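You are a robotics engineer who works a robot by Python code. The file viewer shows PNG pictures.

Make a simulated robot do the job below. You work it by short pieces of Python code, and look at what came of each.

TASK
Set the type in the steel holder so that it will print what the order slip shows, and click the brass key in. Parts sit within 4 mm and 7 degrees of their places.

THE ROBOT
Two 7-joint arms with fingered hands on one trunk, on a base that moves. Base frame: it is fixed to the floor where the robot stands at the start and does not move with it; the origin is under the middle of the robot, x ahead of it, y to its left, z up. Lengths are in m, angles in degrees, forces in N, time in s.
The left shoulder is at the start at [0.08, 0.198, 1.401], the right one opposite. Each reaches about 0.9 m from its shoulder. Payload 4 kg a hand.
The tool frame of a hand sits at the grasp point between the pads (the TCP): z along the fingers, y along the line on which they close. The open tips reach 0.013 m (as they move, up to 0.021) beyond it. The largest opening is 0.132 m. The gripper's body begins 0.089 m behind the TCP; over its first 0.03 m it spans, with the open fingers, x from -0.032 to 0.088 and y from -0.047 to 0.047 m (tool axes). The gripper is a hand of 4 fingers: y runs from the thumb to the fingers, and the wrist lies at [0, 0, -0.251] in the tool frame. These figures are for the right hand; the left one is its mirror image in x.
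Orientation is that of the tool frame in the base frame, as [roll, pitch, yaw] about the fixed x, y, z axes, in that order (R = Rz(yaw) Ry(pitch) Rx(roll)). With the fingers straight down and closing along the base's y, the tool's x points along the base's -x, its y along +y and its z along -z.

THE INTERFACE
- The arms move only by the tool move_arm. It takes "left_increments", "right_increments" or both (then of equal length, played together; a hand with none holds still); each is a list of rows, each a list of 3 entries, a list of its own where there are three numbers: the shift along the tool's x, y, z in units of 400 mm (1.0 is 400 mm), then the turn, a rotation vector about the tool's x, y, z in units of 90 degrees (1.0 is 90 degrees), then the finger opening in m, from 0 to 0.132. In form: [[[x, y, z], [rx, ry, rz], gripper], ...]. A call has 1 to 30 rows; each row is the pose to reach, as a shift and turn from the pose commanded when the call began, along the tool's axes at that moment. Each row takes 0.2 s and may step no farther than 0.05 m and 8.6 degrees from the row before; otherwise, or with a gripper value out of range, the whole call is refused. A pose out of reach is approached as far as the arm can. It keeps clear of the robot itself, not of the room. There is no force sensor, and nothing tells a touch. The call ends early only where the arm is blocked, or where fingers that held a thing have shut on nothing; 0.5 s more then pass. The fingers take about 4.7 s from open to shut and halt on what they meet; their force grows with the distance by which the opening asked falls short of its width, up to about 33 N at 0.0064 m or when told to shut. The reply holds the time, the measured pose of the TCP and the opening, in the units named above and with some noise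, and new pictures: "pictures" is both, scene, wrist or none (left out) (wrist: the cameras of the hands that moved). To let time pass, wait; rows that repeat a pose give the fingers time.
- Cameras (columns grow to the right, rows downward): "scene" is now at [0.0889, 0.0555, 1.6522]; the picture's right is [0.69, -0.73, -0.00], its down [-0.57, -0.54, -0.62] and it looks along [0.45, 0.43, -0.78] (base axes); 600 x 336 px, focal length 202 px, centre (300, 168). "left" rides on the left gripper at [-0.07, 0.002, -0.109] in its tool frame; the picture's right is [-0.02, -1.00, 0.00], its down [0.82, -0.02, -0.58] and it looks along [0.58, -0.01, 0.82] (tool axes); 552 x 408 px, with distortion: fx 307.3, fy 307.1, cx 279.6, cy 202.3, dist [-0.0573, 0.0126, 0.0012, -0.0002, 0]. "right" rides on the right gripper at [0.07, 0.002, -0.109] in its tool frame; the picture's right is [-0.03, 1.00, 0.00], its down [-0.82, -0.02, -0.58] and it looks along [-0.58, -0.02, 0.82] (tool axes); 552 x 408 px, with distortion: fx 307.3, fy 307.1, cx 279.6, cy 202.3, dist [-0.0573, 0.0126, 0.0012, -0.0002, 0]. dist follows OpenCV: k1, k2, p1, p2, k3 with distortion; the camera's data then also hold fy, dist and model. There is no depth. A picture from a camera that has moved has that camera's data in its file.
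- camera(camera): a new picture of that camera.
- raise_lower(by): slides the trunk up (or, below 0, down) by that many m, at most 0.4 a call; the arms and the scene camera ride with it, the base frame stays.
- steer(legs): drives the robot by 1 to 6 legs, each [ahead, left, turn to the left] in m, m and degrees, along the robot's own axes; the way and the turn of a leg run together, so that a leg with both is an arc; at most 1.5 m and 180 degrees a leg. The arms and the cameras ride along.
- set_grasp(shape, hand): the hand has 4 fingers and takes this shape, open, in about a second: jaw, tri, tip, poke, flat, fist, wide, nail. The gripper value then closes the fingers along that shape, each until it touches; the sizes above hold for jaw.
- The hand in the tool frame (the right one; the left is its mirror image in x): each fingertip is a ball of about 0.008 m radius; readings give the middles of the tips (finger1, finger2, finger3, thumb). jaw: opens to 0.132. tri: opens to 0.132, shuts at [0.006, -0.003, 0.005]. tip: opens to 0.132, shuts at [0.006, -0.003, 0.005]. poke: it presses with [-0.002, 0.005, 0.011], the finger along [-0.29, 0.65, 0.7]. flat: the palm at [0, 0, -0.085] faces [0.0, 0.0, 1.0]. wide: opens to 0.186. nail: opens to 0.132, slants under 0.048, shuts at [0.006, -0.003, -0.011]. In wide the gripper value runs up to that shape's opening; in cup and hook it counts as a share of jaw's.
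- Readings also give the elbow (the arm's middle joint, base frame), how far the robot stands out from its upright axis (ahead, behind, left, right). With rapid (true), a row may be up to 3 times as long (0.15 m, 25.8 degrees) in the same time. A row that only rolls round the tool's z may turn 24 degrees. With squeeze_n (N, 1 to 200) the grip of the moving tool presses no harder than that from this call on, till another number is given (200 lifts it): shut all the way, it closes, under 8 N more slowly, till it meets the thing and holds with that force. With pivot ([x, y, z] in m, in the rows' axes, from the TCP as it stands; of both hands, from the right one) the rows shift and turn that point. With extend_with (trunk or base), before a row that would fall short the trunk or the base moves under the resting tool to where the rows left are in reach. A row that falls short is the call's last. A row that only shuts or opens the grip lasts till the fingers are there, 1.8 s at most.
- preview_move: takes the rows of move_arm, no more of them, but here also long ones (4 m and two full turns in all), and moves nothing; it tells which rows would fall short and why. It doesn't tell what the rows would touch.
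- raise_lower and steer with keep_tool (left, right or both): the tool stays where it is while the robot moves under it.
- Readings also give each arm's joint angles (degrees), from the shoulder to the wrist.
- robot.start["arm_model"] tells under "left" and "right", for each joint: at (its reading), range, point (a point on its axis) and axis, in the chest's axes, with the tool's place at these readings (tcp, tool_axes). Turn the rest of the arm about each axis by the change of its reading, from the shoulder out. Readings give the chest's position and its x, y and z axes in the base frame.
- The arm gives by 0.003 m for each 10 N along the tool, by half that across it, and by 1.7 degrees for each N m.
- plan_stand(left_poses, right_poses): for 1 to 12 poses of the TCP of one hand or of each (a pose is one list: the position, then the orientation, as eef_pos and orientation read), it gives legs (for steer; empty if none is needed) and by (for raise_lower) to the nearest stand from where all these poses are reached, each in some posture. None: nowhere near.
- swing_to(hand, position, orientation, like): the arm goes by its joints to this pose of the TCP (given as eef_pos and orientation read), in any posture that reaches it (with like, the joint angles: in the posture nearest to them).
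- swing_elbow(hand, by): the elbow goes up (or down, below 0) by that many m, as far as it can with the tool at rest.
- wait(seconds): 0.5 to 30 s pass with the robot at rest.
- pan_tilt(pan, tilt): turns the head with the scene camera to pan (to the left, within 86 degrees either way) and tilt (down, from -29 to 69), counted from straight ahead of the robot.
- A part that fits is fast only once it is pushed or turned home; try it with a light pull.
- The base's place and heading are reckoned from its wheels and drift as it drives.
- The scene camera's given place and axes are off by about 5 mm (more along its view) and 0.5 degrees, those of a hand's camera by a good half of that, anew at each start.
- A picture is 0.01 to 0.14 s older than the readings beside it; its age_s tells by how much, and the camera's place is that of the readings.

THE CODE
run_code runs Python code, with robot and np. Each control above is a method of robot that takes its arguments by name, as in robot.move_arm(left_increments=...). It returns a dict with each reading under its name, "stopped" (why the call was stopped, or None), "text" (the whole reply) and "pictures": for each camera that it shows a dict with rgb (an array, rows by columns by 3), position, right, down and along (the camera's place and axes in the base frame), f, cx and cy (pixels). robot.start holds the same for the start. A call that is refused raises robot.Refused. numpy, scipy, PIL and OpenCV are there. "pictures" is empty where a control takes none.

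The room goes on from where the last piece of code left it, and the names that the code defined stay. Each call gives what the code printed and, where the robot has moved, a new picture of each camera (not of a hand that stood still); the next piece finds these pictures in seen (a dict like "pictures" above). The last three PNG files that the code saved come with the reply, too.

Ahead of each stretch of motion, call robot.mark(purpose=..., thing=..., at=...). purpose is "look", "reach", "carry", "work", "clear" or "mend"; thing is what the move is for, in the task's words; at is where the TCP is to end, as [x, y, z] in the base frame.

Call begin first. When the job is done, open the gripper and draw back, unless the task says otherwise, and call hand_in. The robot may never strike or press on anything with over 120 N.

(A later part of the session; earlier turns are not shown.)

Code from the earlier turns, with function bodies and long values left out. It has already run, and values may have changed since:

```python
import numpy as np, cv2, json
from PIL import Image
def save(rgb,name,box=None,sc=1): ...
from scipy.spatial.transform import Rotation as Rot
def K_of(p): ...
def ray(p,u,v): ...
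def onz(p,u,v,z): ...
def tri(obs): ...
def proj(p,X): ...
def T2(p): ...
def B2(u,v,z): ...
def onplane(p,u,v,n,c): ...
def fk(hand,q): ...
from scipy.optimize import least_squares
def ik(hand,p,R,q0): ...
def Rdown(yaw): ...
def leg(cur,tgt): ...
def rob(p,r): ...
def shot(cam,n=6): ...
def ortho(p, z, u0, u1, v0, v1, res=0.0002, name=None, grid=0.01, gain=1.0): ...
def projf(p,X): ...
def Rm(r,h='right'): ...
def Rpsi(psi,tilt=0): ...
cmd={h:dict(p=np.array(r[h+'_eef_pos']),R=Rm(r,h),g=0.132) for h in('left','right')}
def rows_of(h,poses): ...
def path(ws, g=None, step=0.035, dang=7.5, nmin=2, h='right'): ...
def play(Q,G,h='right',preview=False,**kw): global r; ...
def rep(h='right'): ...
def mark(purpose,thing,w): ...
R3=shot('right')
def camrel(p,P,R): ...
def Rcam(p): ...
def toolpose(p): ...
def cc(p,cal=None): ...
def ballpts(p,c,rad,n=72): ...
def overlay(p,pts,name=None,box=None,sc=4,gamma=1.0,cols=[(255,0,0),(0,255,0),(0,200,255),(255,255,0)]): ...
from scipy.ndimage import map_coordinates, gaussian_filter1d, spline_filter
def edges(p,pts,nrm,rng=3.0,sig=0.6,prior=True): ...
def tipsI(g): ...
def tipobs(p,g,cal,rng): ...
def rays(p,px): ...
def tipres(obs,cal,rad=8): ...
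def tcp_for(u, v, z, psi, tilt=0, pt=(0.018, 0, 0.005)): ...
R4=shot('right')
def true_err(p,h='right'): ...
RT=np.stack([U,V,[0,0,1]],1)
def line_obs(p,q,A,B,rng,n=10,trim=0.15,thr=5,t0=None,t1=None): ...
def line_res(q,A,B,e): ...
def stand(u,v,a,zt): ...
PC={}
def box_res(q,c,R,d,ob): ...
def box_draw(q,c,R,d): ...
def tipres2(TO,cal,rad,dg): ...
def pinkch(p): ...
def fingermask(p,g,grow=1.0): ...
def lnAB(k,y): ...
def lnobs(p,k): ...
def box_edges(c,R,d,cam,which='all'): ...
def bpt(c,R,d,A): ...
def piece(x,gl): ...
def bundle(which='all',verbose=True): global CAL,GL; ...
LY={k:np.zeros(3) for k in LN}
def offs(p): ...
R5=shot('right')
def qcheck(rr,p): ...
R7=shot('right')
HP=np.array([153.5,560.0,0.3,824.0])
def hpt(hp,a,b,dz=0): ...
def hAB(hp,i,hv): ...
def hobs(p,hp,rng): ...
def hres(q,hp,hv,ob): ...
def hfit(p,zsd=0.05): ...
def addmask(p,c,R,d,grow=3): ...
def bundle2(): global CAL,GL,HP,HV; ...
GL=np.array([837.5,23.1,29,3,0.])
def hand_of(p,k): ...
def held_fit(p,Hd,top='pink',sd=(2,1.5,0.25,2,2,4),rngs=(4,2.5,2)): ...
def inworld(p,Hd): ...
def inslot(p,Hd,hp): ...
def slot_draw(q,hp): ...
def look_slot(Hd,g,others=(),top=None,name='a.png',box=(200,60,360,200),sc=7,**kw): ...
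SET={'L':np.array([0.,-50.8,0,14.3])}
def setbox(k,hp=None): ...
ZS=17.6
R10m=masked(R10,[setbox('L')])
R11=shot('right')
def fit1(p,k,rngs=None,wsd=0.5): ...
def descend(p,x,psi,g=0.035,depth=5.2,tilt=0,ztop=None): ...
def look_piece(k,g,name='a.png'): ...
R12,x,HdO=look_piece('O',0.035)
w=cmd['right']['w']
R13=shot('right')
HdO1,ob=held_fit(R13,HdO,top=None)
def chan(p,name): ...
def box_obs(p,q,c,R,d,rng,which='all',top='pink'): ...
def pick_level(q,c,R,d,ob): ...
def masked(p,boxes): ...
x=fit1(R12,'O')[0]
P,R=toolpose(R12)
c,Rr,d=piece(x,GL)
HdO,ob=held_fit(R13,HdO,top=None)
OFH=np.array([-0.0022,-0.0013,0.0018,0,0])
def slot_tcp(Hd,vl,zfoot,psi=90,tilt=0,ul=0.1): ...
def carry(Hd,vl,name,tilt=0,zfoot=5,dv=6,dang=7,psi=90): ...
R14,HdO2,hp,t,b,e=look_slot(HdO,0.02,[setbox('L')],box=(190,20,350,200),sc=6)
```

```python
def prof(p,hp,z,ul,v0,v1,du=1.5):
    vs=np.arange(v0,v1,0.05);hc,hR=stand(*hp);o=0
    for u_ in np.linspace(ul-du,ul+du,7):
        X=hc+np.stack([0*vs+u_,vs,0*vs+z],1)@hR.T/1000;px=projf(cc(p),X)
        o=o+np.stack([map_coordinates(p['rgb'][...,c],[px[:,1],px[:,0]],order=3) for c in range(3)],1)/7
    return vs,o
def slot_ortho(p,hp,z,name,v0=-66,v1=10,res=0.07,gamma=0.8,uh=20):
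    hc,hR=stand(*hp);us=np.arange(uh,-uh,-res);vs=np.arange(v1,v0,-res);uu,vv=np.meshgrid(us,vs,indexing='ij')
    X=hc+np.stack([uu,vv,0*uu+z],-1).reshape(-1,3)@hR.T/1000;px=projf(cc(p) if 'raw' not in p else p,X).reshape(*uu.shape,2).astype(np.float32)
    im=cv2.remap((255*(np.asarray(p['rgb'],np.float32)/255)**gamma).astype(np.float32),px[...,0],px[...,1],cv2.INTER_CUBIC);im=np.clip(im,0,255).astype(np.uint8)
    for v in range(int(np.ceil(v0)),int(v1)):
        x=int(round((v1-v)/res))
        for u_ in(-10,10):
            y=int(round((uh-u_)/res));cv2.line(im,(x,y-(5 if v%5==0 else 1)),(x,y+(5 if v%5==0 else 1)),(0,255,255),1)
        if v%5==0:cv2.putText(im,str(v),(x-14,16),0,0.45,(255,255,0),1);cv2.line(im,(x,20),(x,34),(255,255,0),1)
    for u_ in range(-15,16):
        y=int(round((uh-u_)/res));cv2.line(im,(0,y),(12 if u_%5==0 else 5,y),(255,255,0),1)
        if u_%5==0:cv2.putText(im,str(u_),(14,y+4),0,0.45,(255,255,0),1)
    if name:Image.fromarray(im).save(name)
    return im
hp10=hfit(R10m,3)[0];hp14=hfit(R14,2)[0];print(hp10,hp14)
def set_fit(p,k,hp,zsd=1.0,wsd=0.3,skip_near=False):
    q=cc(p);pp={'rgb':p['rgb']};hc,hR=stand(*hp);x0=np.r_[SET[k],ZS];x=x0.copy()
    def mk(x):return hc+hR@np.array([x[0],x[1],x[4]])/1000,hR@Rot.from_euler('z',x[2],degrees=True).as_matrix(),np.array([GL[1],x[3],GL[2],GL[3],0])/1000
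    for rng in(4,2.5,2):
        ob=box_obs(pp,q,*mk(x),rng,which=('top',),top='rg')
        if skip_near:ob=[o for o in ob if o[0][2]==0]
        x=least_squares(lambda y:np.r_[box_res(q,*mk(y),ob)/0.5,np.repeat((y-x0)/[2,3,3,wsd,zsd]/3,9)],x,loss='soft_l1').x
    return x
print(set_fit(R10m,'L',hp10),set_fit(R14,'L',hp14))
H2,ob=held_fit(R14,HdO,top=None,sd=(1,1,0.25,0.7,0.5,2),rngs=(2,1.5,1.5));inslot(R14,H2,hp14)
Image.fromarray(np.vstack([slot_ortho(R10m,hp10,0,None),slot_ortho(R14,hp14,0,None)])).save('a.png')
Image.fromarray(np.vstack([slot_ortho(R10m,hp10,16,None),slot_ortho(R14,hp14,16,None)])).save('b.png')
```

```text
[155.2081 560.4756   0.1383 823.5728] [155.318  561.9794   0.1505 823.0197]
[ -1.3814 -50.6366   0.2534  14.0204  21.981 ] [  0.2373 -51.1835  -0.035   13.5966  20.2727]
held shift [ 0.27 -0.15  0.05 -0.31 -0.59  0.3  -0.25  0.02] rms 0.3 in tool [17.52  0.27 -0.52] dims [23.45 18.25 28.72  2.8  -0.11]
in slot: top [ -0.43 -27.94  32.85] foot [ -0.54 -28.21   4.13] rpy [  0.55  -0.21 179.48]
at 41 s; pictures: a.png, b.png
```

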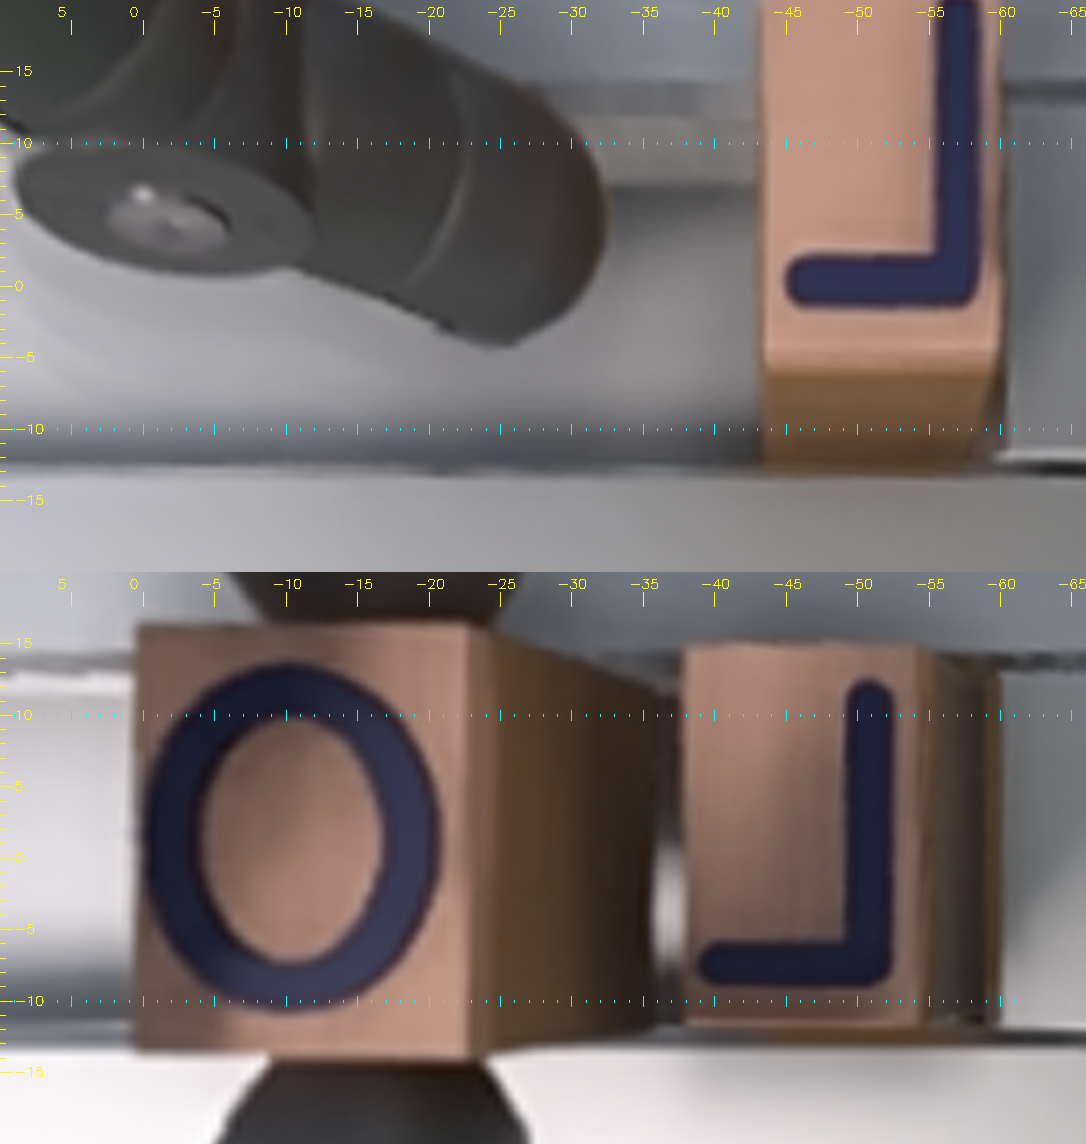

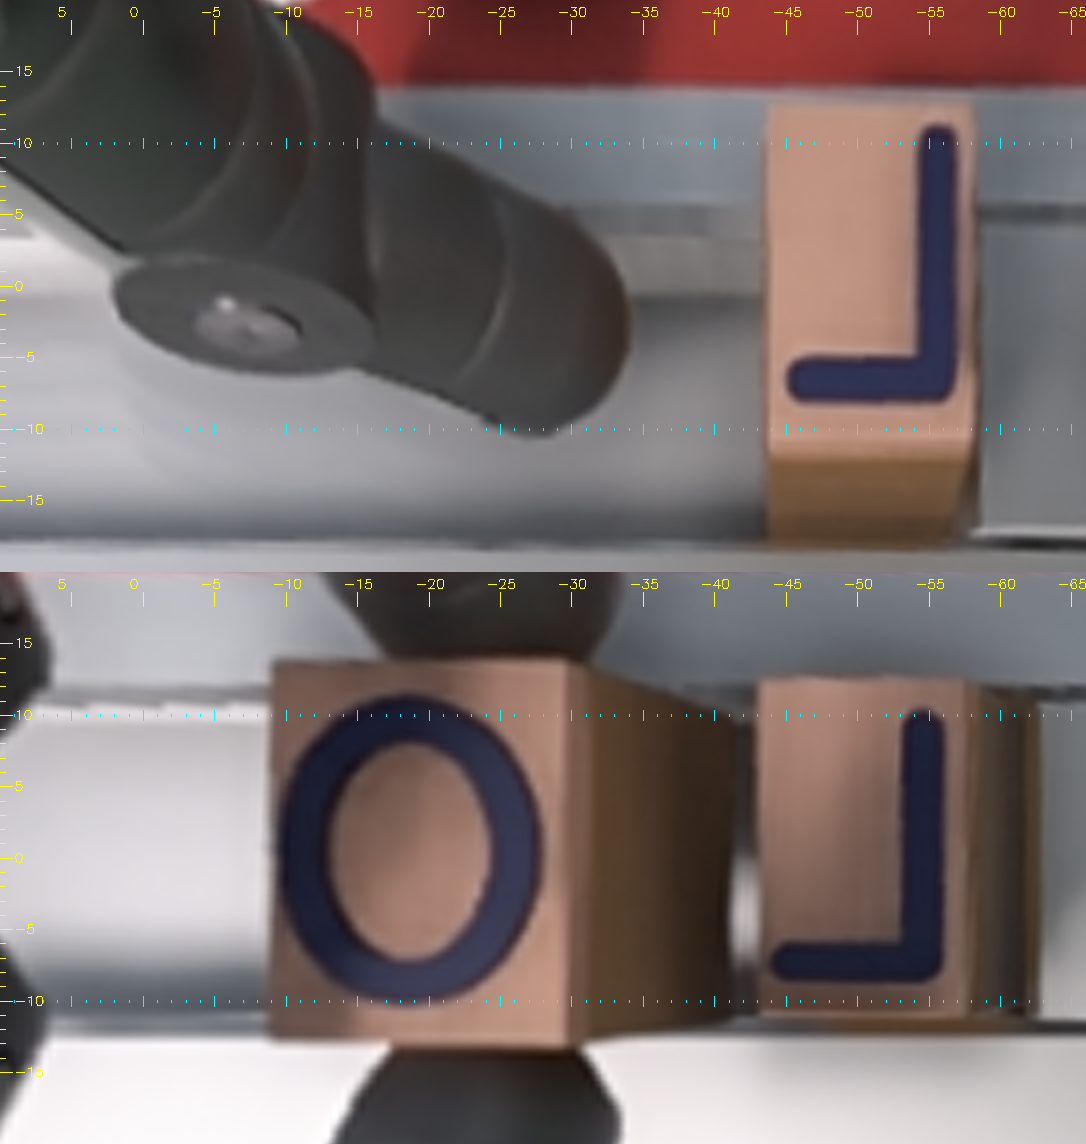

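```python
ZS=17.0;SET['L']=np.array([0.7,-50.7,0,14.3]);UL=0.5
TIGHT=dict(sd=(1,1,0.25,0.7,0.5,2),rngs=(2,1.5,1.5))
def look_slot(Hd,g,name='a.png',v0=-66,v1=10,**kw):
    p=shot('right');true_err(p);fingermask(p,g)
    H2,ob=held_fit(p,Hd,top=None,**{**TIGHT,**kw})
    pm=masked(p,[inworld(p,H2)]+[setbox(k) for k in SET]);hp,hob,rms=hfit(pm,2);print('holder',hp.round(2),'rms',rms.round(2),[i for i,e in hob])
    t,b,e=inslot(p,H2,hp)
    overlay(p,[box_draw(cc(p),*inworld(p,H2)),slot_draw(cc(p),hp)],name,(190,20,350,200),6,0.8)
    Image.fromarray(np.vstack([slot_ortho(p,hp,0,None,v0,v1),slot_ortho(p,hp,ZS,None,v0,v1)])).save('b.png')
    return pm,H2,hp,t,b,e
def insert(t,b,e,vl,ztop=17.6):
    w=cmd['right']['w'];du=UL-b[0];dv=vl-0.5*(t[1]+b[1]);dz=ztop-t[2];dy=-((e[2]+90)%180-90)
    w1=w+[du/1000,0.3*dv/1000,(1-b[2])/1000,dy,0];w2=w+[du/1000,dv/1000,dz/1000,dy,0]
    sh=0.018*np.radians(dy);w1[0]-=sh;w2[0]-=sh
    Q,G=path([w1,w2],step=0.005);play(Q,G)
t,b,e=inslot(R14,H2,hp14)
insert(t,b,e,-33.2)
R15,H2,hp,t,b,e=look_slot(HdO,0.02)
```

```text
in slot: top [ -0.43 -27.94  32.85] foot [ -0.54 -28.21   4.13] rpy [  0.55  -0.21 179.48]
t 42.6 tcp [0.1578 0.546  0.8412] err mm [-0.6 -0.6  2.9] rot err [-0.1  -0.1   0.22] gap 0.0161
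  q [-42.7, -1.2, 33.3, 61.3, 142.5, 114.2, 35.0] elbow [0.0678 0.247  1.1117] chest 1.4019 tips [[0.0171, 0.0187, 0.0055], [-0.0186, 0.0134, 0.0041], [-0.0176, -0.016, 0.0038], [0.0179, -0.0175, 0.006]]
true-cmd mm [-1.49 -0.28  3.05] rot [-0.06 -0.09  0.2 ]
held shift [ 0.51  0.07  0.02  0.14  0.12  0.03 -0.16  0.  ] rms 0.51 in tool [17.76  0.49 -0.55] dims [23.44 18.34 28.72  2.8  -0.11]
holder [154.42 561.7    0.22 822.74] rms 0.14 [0, 1, 2, 3, 4, 5, 6, 7, 8, 10]
in slot: top [  1.96 -33.15  19.09] foot [  2.04 -33.82  -9.62] rpy [   1.32    0.16 -179.81]
at 43 s; pictures: scene, right, a.png, b.png
```

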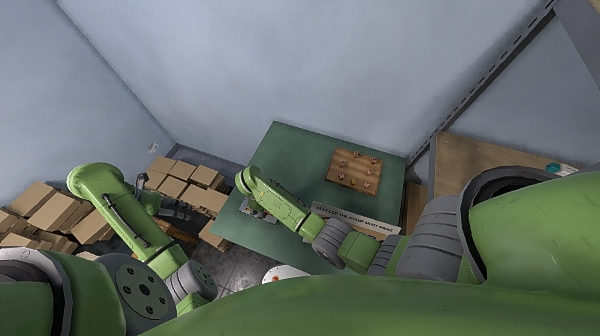

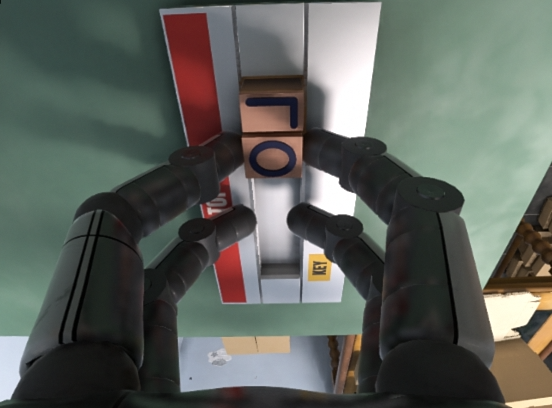

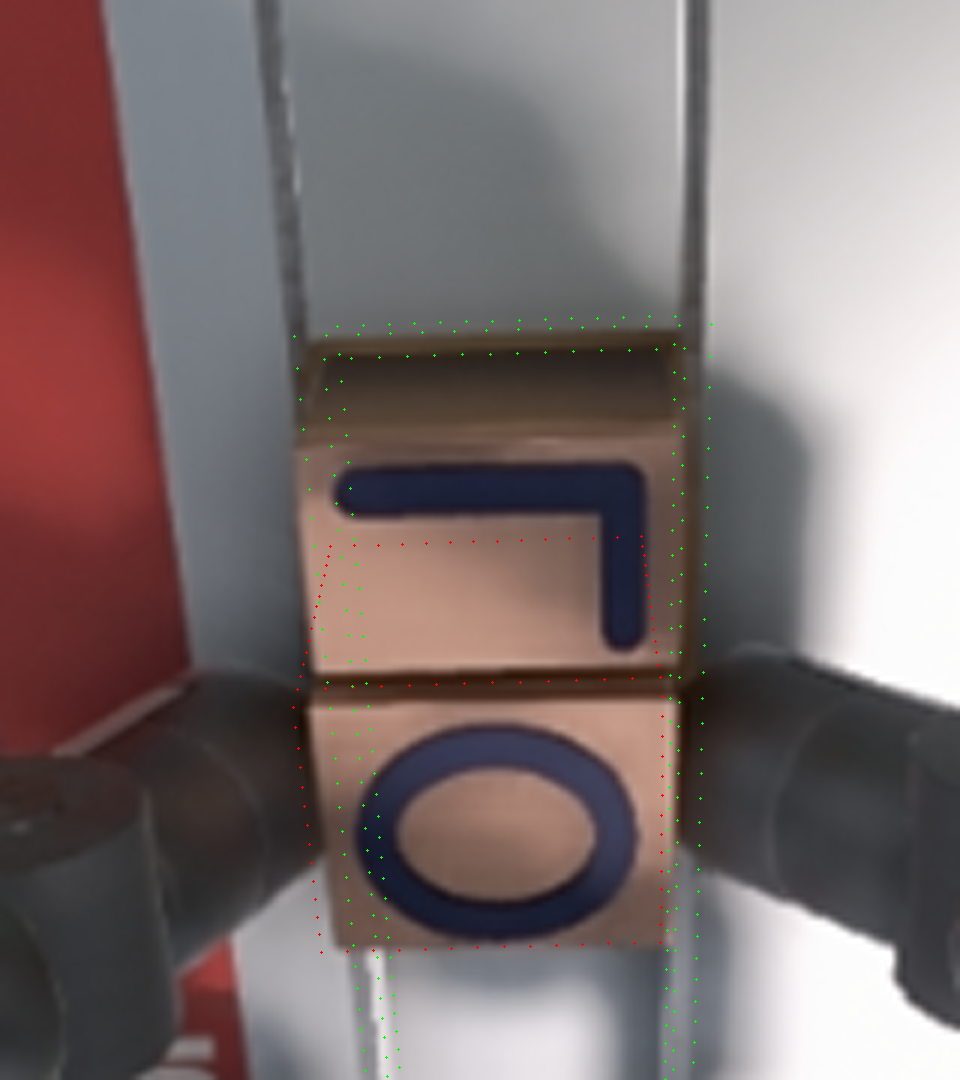

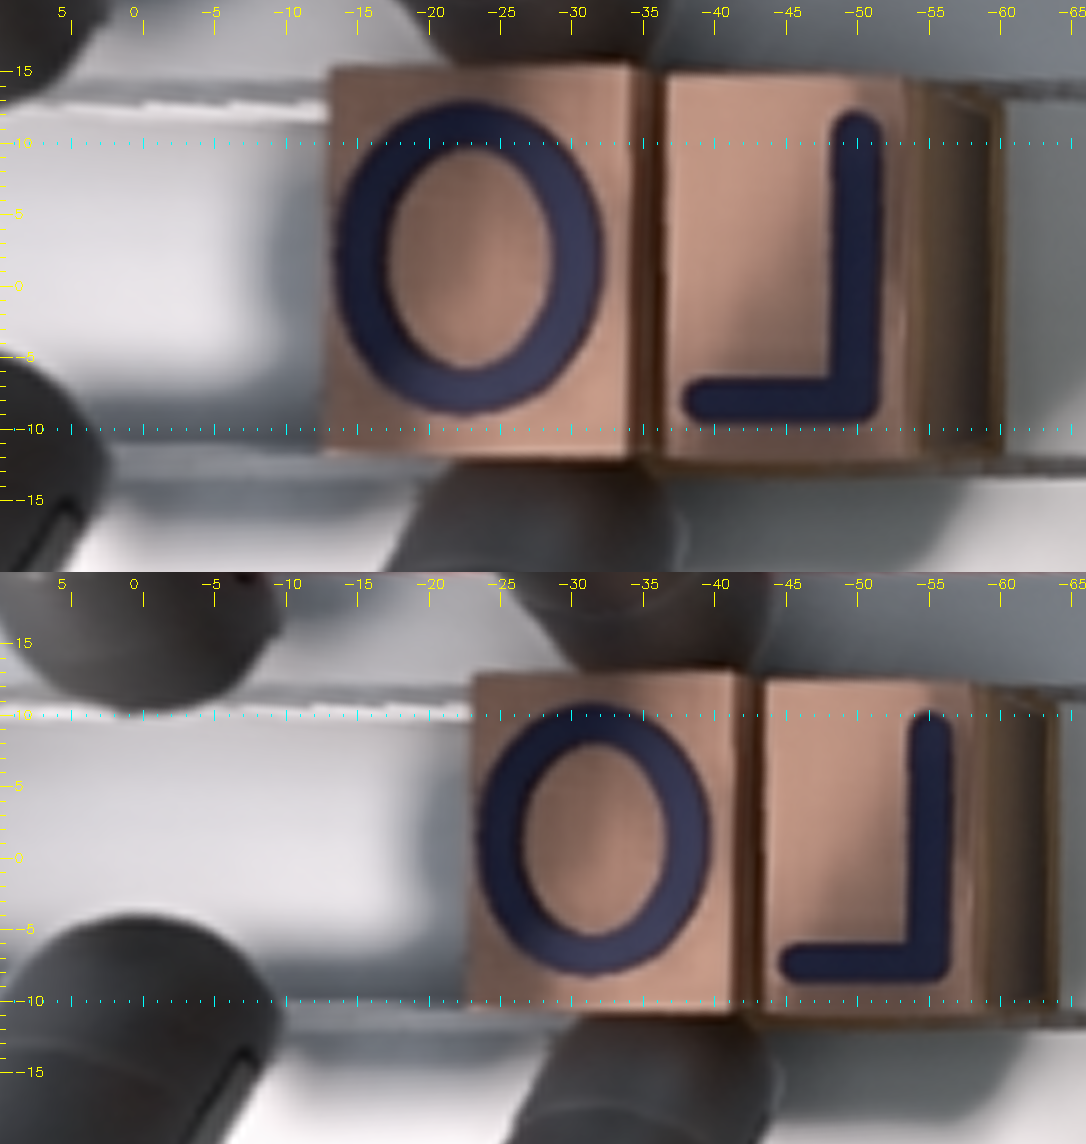

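```python
def release(d,name,g=0.038,v0=-66,v1=10):
    w=cmd['right']['w']+np.r_[np.array(d)/1000,0,0]
    if np.linalg.norm(d)>0:
        Q,G=path([w],step=0.005);play(Q,G)
    mark('clear',name,w+[0,0,0.04,0,0])
    play([w],[g])
    p=shot('right');true_err(p);fingermask(p,g);pm=masked(p,[setbox(k) for k in SET]);hp,hob,rms=hfit(pm,2);print('holder',hp.round(2),'rms',rms.round(2),[i for i,e in hob])
    slot_ortho(p,hp,ZS,'b.png',v0,v1,res=(v1-v0)/1100);return pm,hp
SET['O']=np.array([0.5,-33.4,0,18.3])
R16,hp16=release([-1.0,-0.5,-1.7],'type O')
```

```text
t 43.5 tcp [0.1573 0.5456 0.8394] err mm [-0.  -0.5  2.8] rot err [ 0.   -0.1   0.22] gap 0.0169
  q [-42.9, -1.2, 33.1, 61.3, 142.6, 113.8, 35.3] elbow [0.0648 0.2467 1.1098] chest 1.4019 tips [[0.0179, 0.0173, 0.0059], [-0.0188, 0.0116, 0.0027], [-0.0185, -0.0121, 0.0021], [0.0179, -0.0175, 0.006]]
t 44.9 tcp [0.1565 0.5446 0.8395] err mm [-0.9 -1.5  2.9] rot err [ 0.   -0.1   0.12] gap 0.0375
  q [-42.9, -1.3, 33.0, 61.4, 142.6, 113.7, 35.4] elbow [0.0648 0.2467 1.1098] chest 1.4019 tips [[0.0186, 0.028, 0.0049], [-0.0184, 0.0261, 0.0051], [-0.0181, -0.0267, 0.006], [0.0176, -0.0271, 0.0063]]
true-cmd mm [-1.68 -0.1   2.12] rot [ 0.05 -0.06  0.24]
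holder [154.38 562.     0.12 822.49] rms 0.16 [0, 1, 2, 3, 4, 5, 6, 7, 8, 9, 10]
at 45 s; pictures: scene, right, b.png
```

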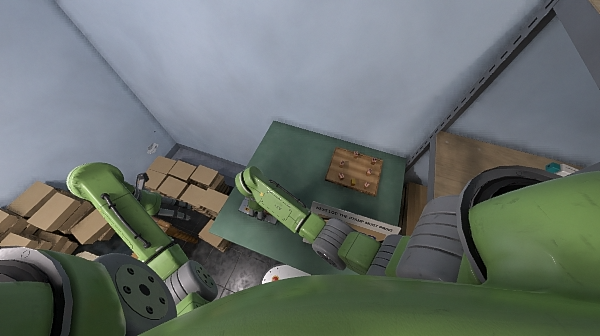

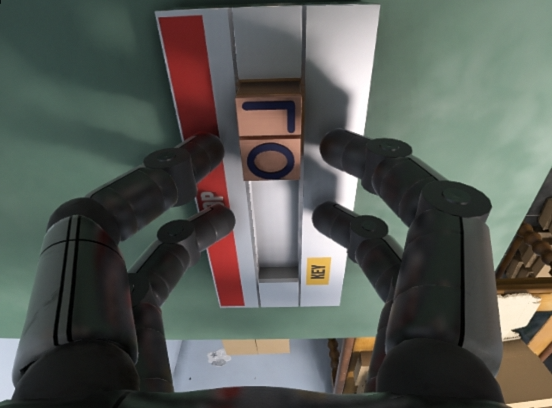

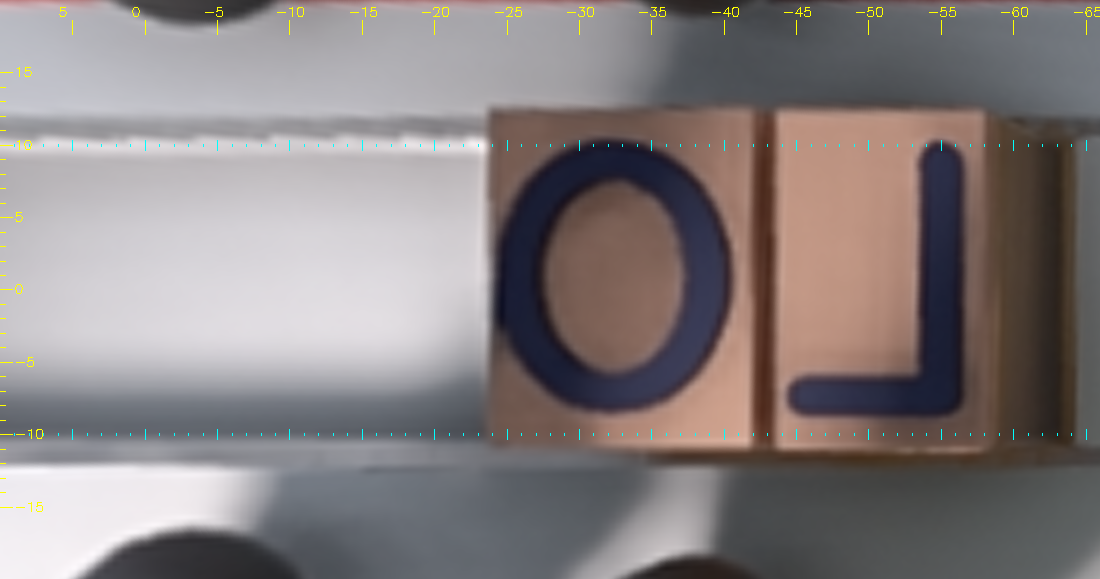

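```python
SET['O']=np.array([0.7,-32.85,0,18.3])
print('slip foot plate',T2(onz(cc(R7),80,220,0.805)))
def goto_piece(k,psi,name,tilt=0,g=0.036,dang=7):
    w=cmd['right']['w'];x=PC[k];OF=np.array([-0.0018,-0.0015,0.001,0,0])
    W=tcp_for(x[0]/1000,x[1]/1000,0.860,psi,tilt)-OF
    mark('reach',name,tcp_for(x[0]/1000,x[1]/1000,0.832,psi,tilt))
    Q,G=path([w+[0,0,0.02,0,0],w+[0.004,0,0.040,0,0],[0.375,0.47,0.905,0.5*(w[3]+psi),0.5*(w[4]+tilt)],W+[-0.005,0.018,0.014,0,0],W],g=g,step=0.035,dang=dang)
    play(Q,G)
    return look_piece(k,g)
R17,x,Hd=goto_piece('T',126.4,'type T',g=0.038)
```

```text
slip foot plate [0.2392 0.3575 0.805 ]
t 49.0 tcp [0.4116 0.2955 0.8662] err mm [-1.2  1.1  2.2] rot err [0.1 0.  0.1] gap 0.0371
  q [7.8, -10.5, 47.7, 58.1, 140.8, 117.1, -53.1] elbow [0.1247 0.1763 1.125 ] chest 1.4025 tips [[0.018, 0.0269, 0.005], [-0.0184, 0.0261, 0.0051], [-0.0181, -0.0267, 0.006], [0.0176, -0.0271, 0.0063]]
true-cmd mm [-2.02  2.29  1.14] rot [0.11 0.13 0.17]
T [422.04 279.69  36.78  16.49] top in tool [20.22  1.04 28.57] long axis in tool [-0.01  -1.     0.002]
at 49 s; pictures: scene, right, a.png
```

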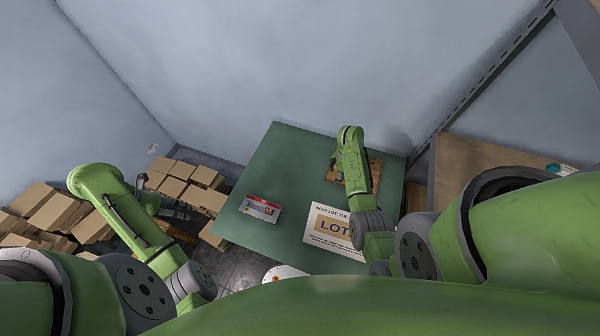

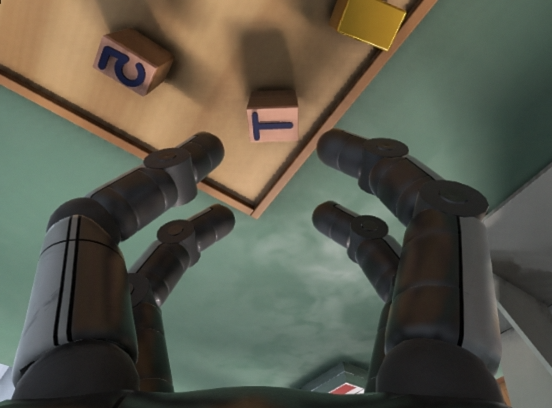

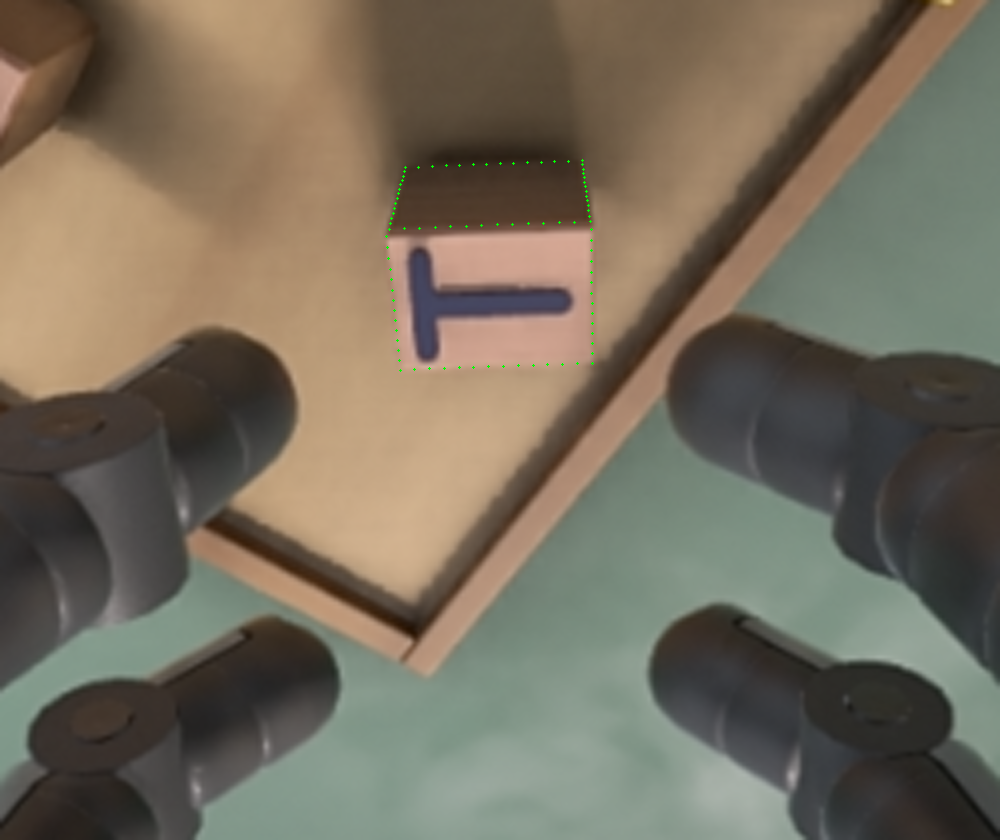

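```python
print({k:816+v[2] for k,v in LY.items()})
def pinch(Hd,tol=1.5,top=None):
    up=Hd['R'][:,2];rel=Hd['c']-np.array([0.018,0.0003,0.005]);dep=rel@up;lat=(rel-dep*up)*1000
    print('lateral',lat.round(2),'depth',round(dep*1000,2))
    w=cmd['right']['w'].copy()
    if np.abs(lat).max()>4: print('too far off');return None,None
    if np.abs(lat).max()>tol:
        w[:2]+=(RT.T@cmd['right']['R']@lat)[:2]/1000*0.9
        play([w,w],[cmd['right']['g']-0.004,0.016])
    else: play([w],[0.016])
    p=shot('right');fingermask(p,0.02);H0=dict(Hd);H0['c']=Hd['c']*[1,0,1]+[0,0.0004,0]
    if np.abs(lat).max()>tol:H0['c']=H0['c']-lat*[1,0,1]*0.0009
    H,ob=held_fit(p,H0,top=top,sd=(2,1,0.25,0.7,0.7,3))
    overlay(p,[box_draw(cc(p),*inworld(p,H))],'b.png',(200,80,340,220),7,0.8,cols=[(0,255,0)]);return p,H
PC['T']=x
descend(R17,x,x[2]+90)
R18,x,Hd=look_piece('T',0.035)
R19,HdT=pinch(Hd)
```

```text
{'far': np.float64(811.4313703389076), 'left': np.float64(812.6891795328422)}
t 50.3 tcp [0.4108 0.2896 0.8377] err mm [-2.5 -2.2  2.6] rot err [0.   0.03 0.16] gap 0.0343
  q [8.5, -8.6, 43.4, 56.6, 143.8, 111.4, -51.3] elbow [0.1251 0.172  1.1183] chest 1.4025 tips [[0.0185, 0.0248, 0.0052], [-0.0183, 0.0248, 0.0049], [-0.0179, -0.0253, 0.0057], [0.018, -0.0244, 0.0052]]
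true-cmd mm [-1.81 -0.88  1.42] rot [-0.03  0.2   0.25]
T [422.21 278.61  36.84  16.43] top in tool [16.3  -1.25 -0.08] long axis in tool [-0.002 -1.    -0.   ]
lateral [-1.7  -1.56 -0.  ] depth 5.08
t 51.8 tcp [0.4128 0.2919 0.837 ] err mm [-0.7 -2.   1.9] rot err [ 0.   -0.07  0.16] gap 0.0185
  q [8.2, -8.3, 43.2, 56.4, 143.9, 111.3, -51.0] elbow [0.1259 0.1784 1.1138] chest 1.4025 tips [[0.0177, 0.0179, 0.0052], [-0.0182, 0.0056, -0.0006], [-0.0184, -0.0064, -0.0002], [0.0183, -0.016, 0.0044]]
held shift [-0.53  0.39 -0.25 -0.39  0.26  0.23  0.25  0.21] rms 0.34 in tool [17.31  0.79 -0.33] dims [23.61 16.68 28.72  2.8  -0.11]
at 52 s; pictures: scene, right, a.png, b.png
```

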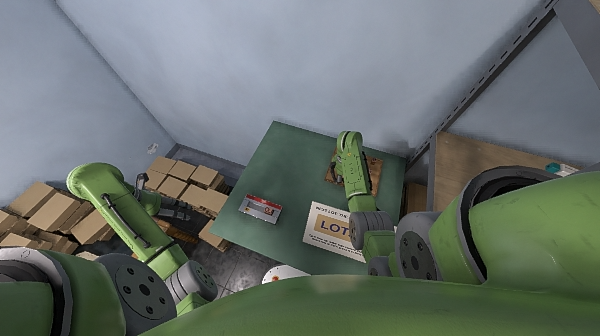

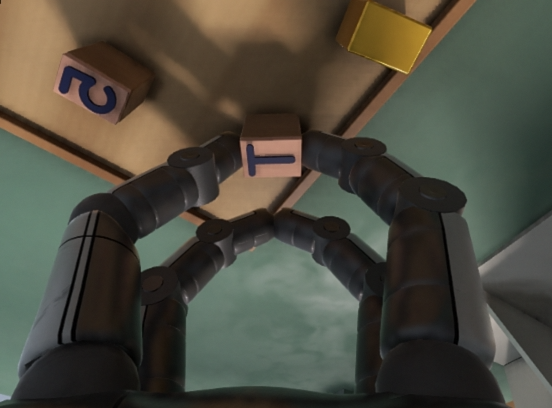

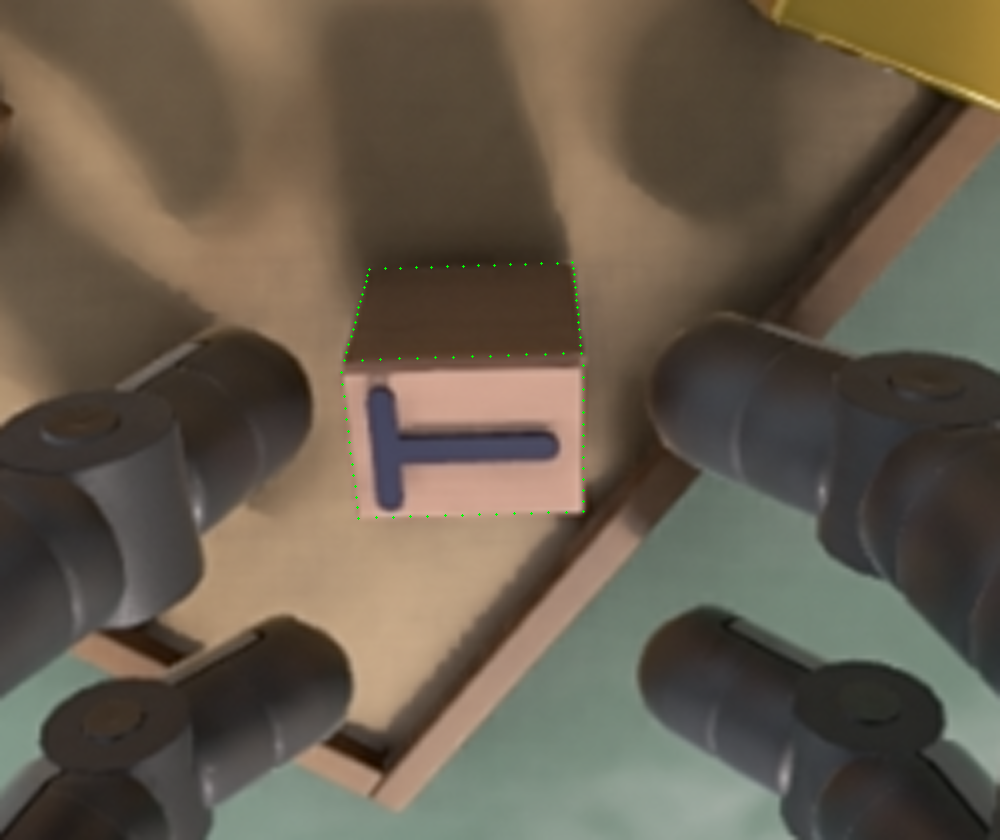

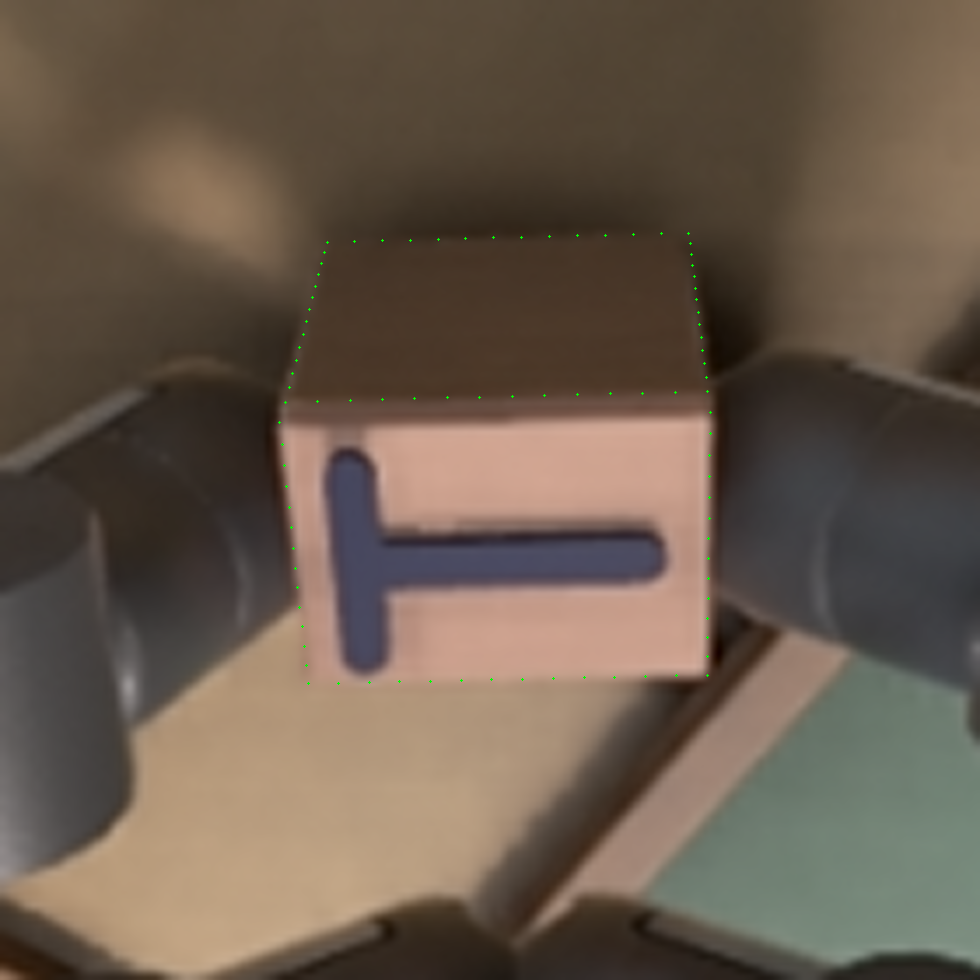

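```python
OFH=np.array([-0.0022,-0.0016,0.0015,0,0])
carry(HdT,-14.7,'type T')
R20,H2,hp,t,b,e=look_slot(HdT,0.02,v0=-55,v1=21)
```

```text
t 56.1 tcp [0.1563 0.5707 0.8541] err mm [-1.8  0.1  0. ] rot err [ 0.1  0.1 -0.1] gap 0.0175
  q [-43.9, 5.2, 29.4, 60.5, 140.8, 116.7, 35.0] elbow [0.0721 0.2731 1.1163] chest 1.4023 tips [[0.0181, 0.0187, 0.006], [-0.0182, 0.0132, 0.0037], [-0.0181, -0.0122, 0.004], [0.0179, -0.0169, 0.0057]]
true-cmd mm [-0.88  0.3   0.6 ] rot [ 0.25  0.13 -0.18]
held shift [ 0.7   0.22  0.11  0.6  -0.31 -0.68 -0.28 -0.03] rms 0.45 in tool [18.    1.01 -0.22] dims [23.58 16.41 28.72  2.8  -0.11]
holder [155.06 561.4    0.25 821.93] rms 0.12 [0, 1, 2, 3, 5]
in slot: top [ 1.13 -8.48 32.98] foot [ 1.37 -8.49  4.27] rpy [-0.02 -0.49  0.52]
at 56 s; pictures: scene, right, a.png, b.png
```

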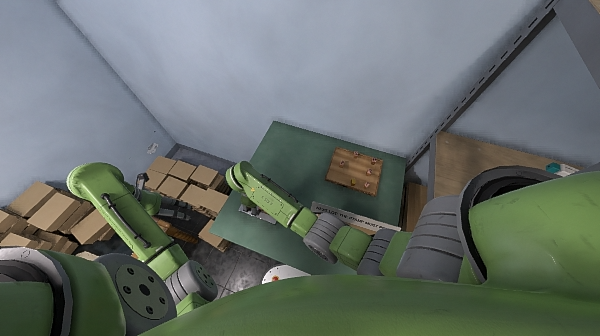

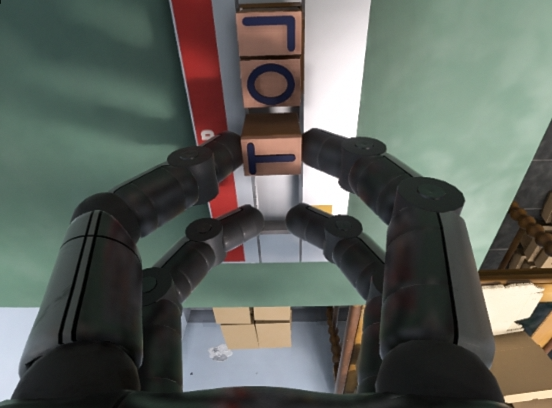

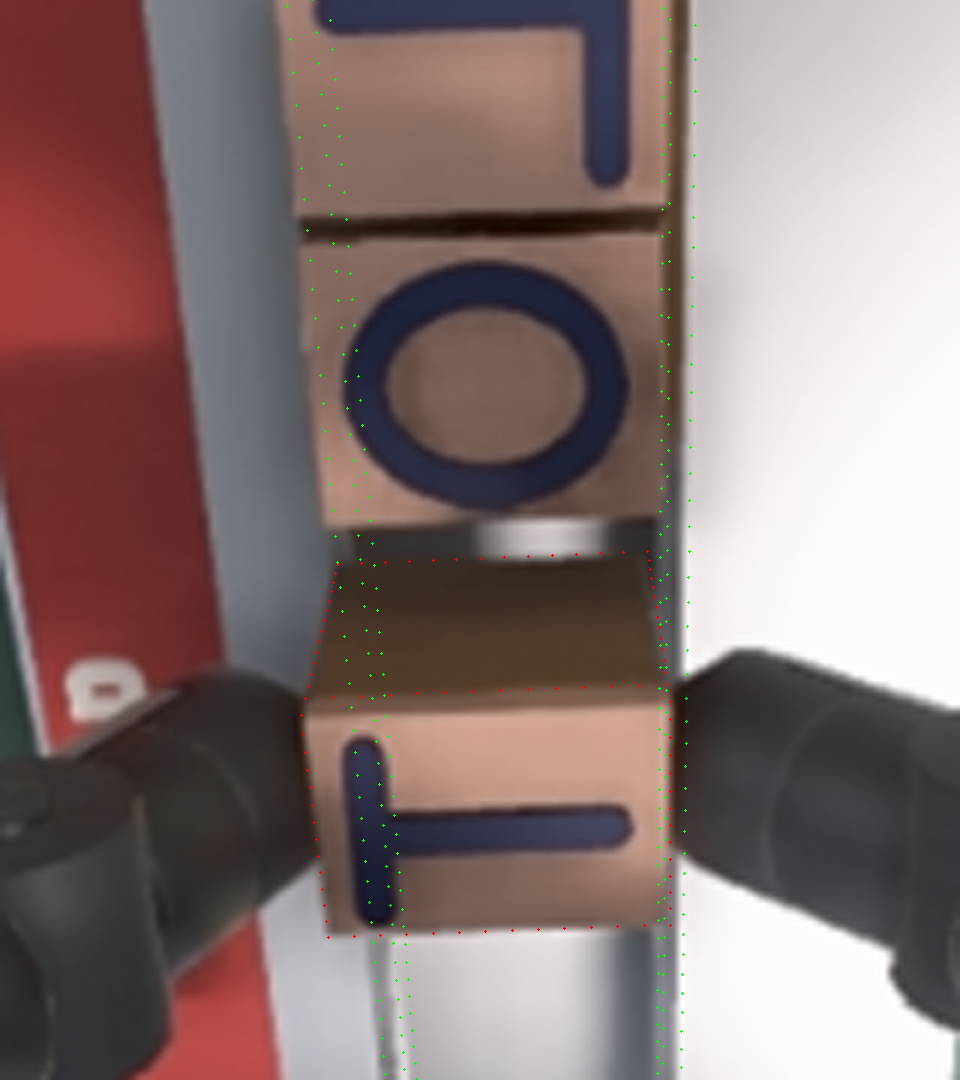

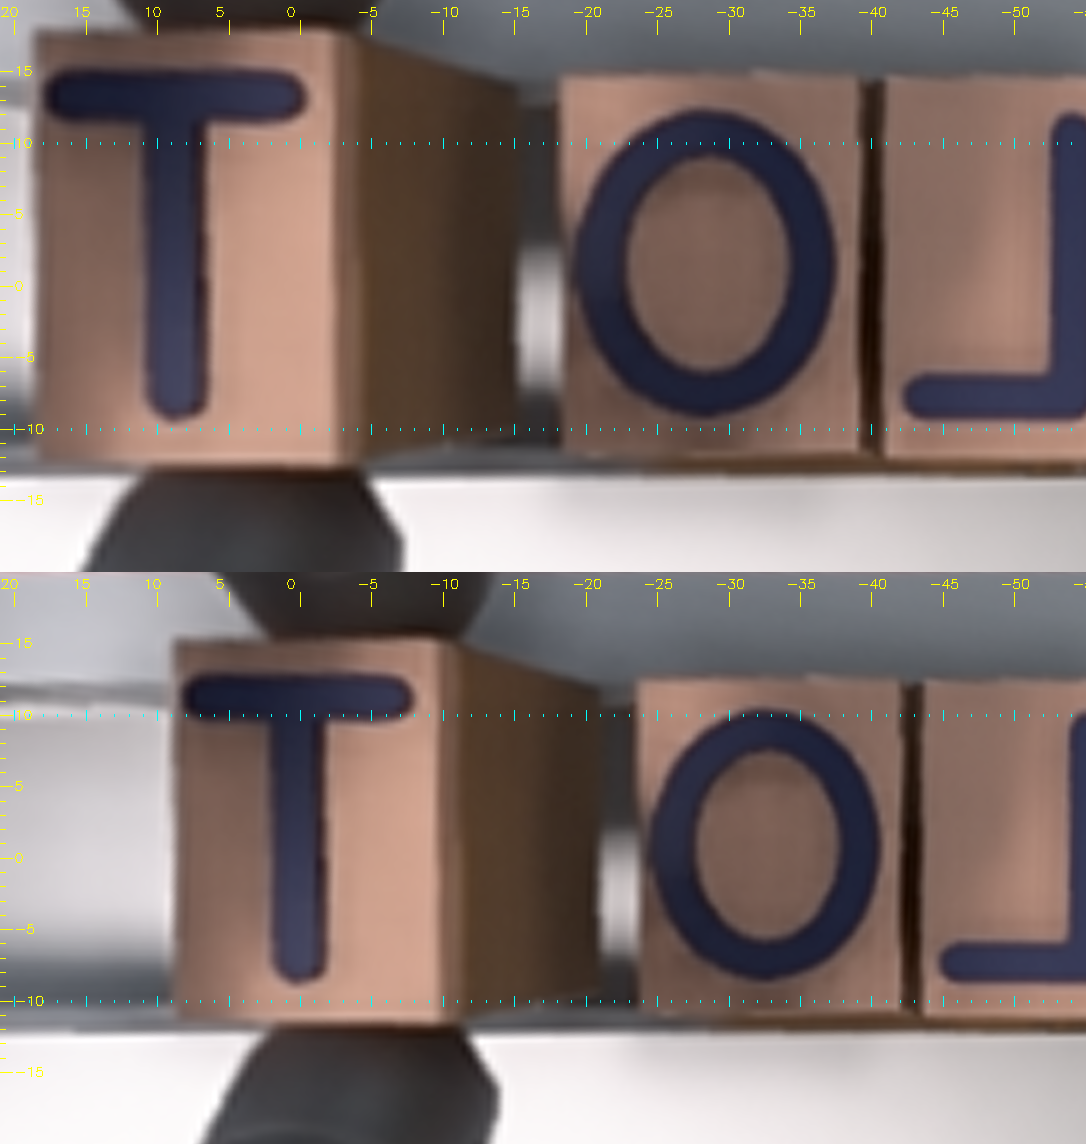

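```python
insert(t,b,e,-14.8,ztop=16.5)
R21,H2,hp,t,b,e=look_slot(H2,0.02,v0=-55,v1=21,rngs=(3,2,1.5))
```

```text
t 57.6 tcp [0.1563 0.5634 0.8404] err mm [-1.1 -0.9  2.8] rot err [ 0.1   0.2  -0.12] gap 0.0161
  q [-43.7, 4.6, 27.7, 60.6, 142.3, 113.8, 36.8] elbow [0.071  0.2668 1.1106] chest 1.4023 tips [[0.0186, 0.0191, 0.0049], [-0.0178, 0.0077, 0.0017], [-0.0185, -0.0071, 0.0019], [0.0174, -0.0159, 0.0045]]
true-cmd mm [-0.96 -1.26  2.63] rot [ 0.19  0.33 -0.16]
held shift [-0.55  0.28  0.02 -0.57  0.02  0.17 -0.42 -0.01] rms 0.41 in tool [17.46  1.3  -0.2 ] dims [23.57 15.99 28.72  2.8  -0.11]
holder [155.01 560.25   0.2  823.38] rms 0.14 [0, 1, 2, 3, 5, 7, 10]
in slot: top [ -0.08 -14.64  17.12] foot [ -0.15 -14.76 -11.6 ] rpy [-0.24  0.15 -0.14]
at 58 s; pictures: scene, right, a.png, b.png
```

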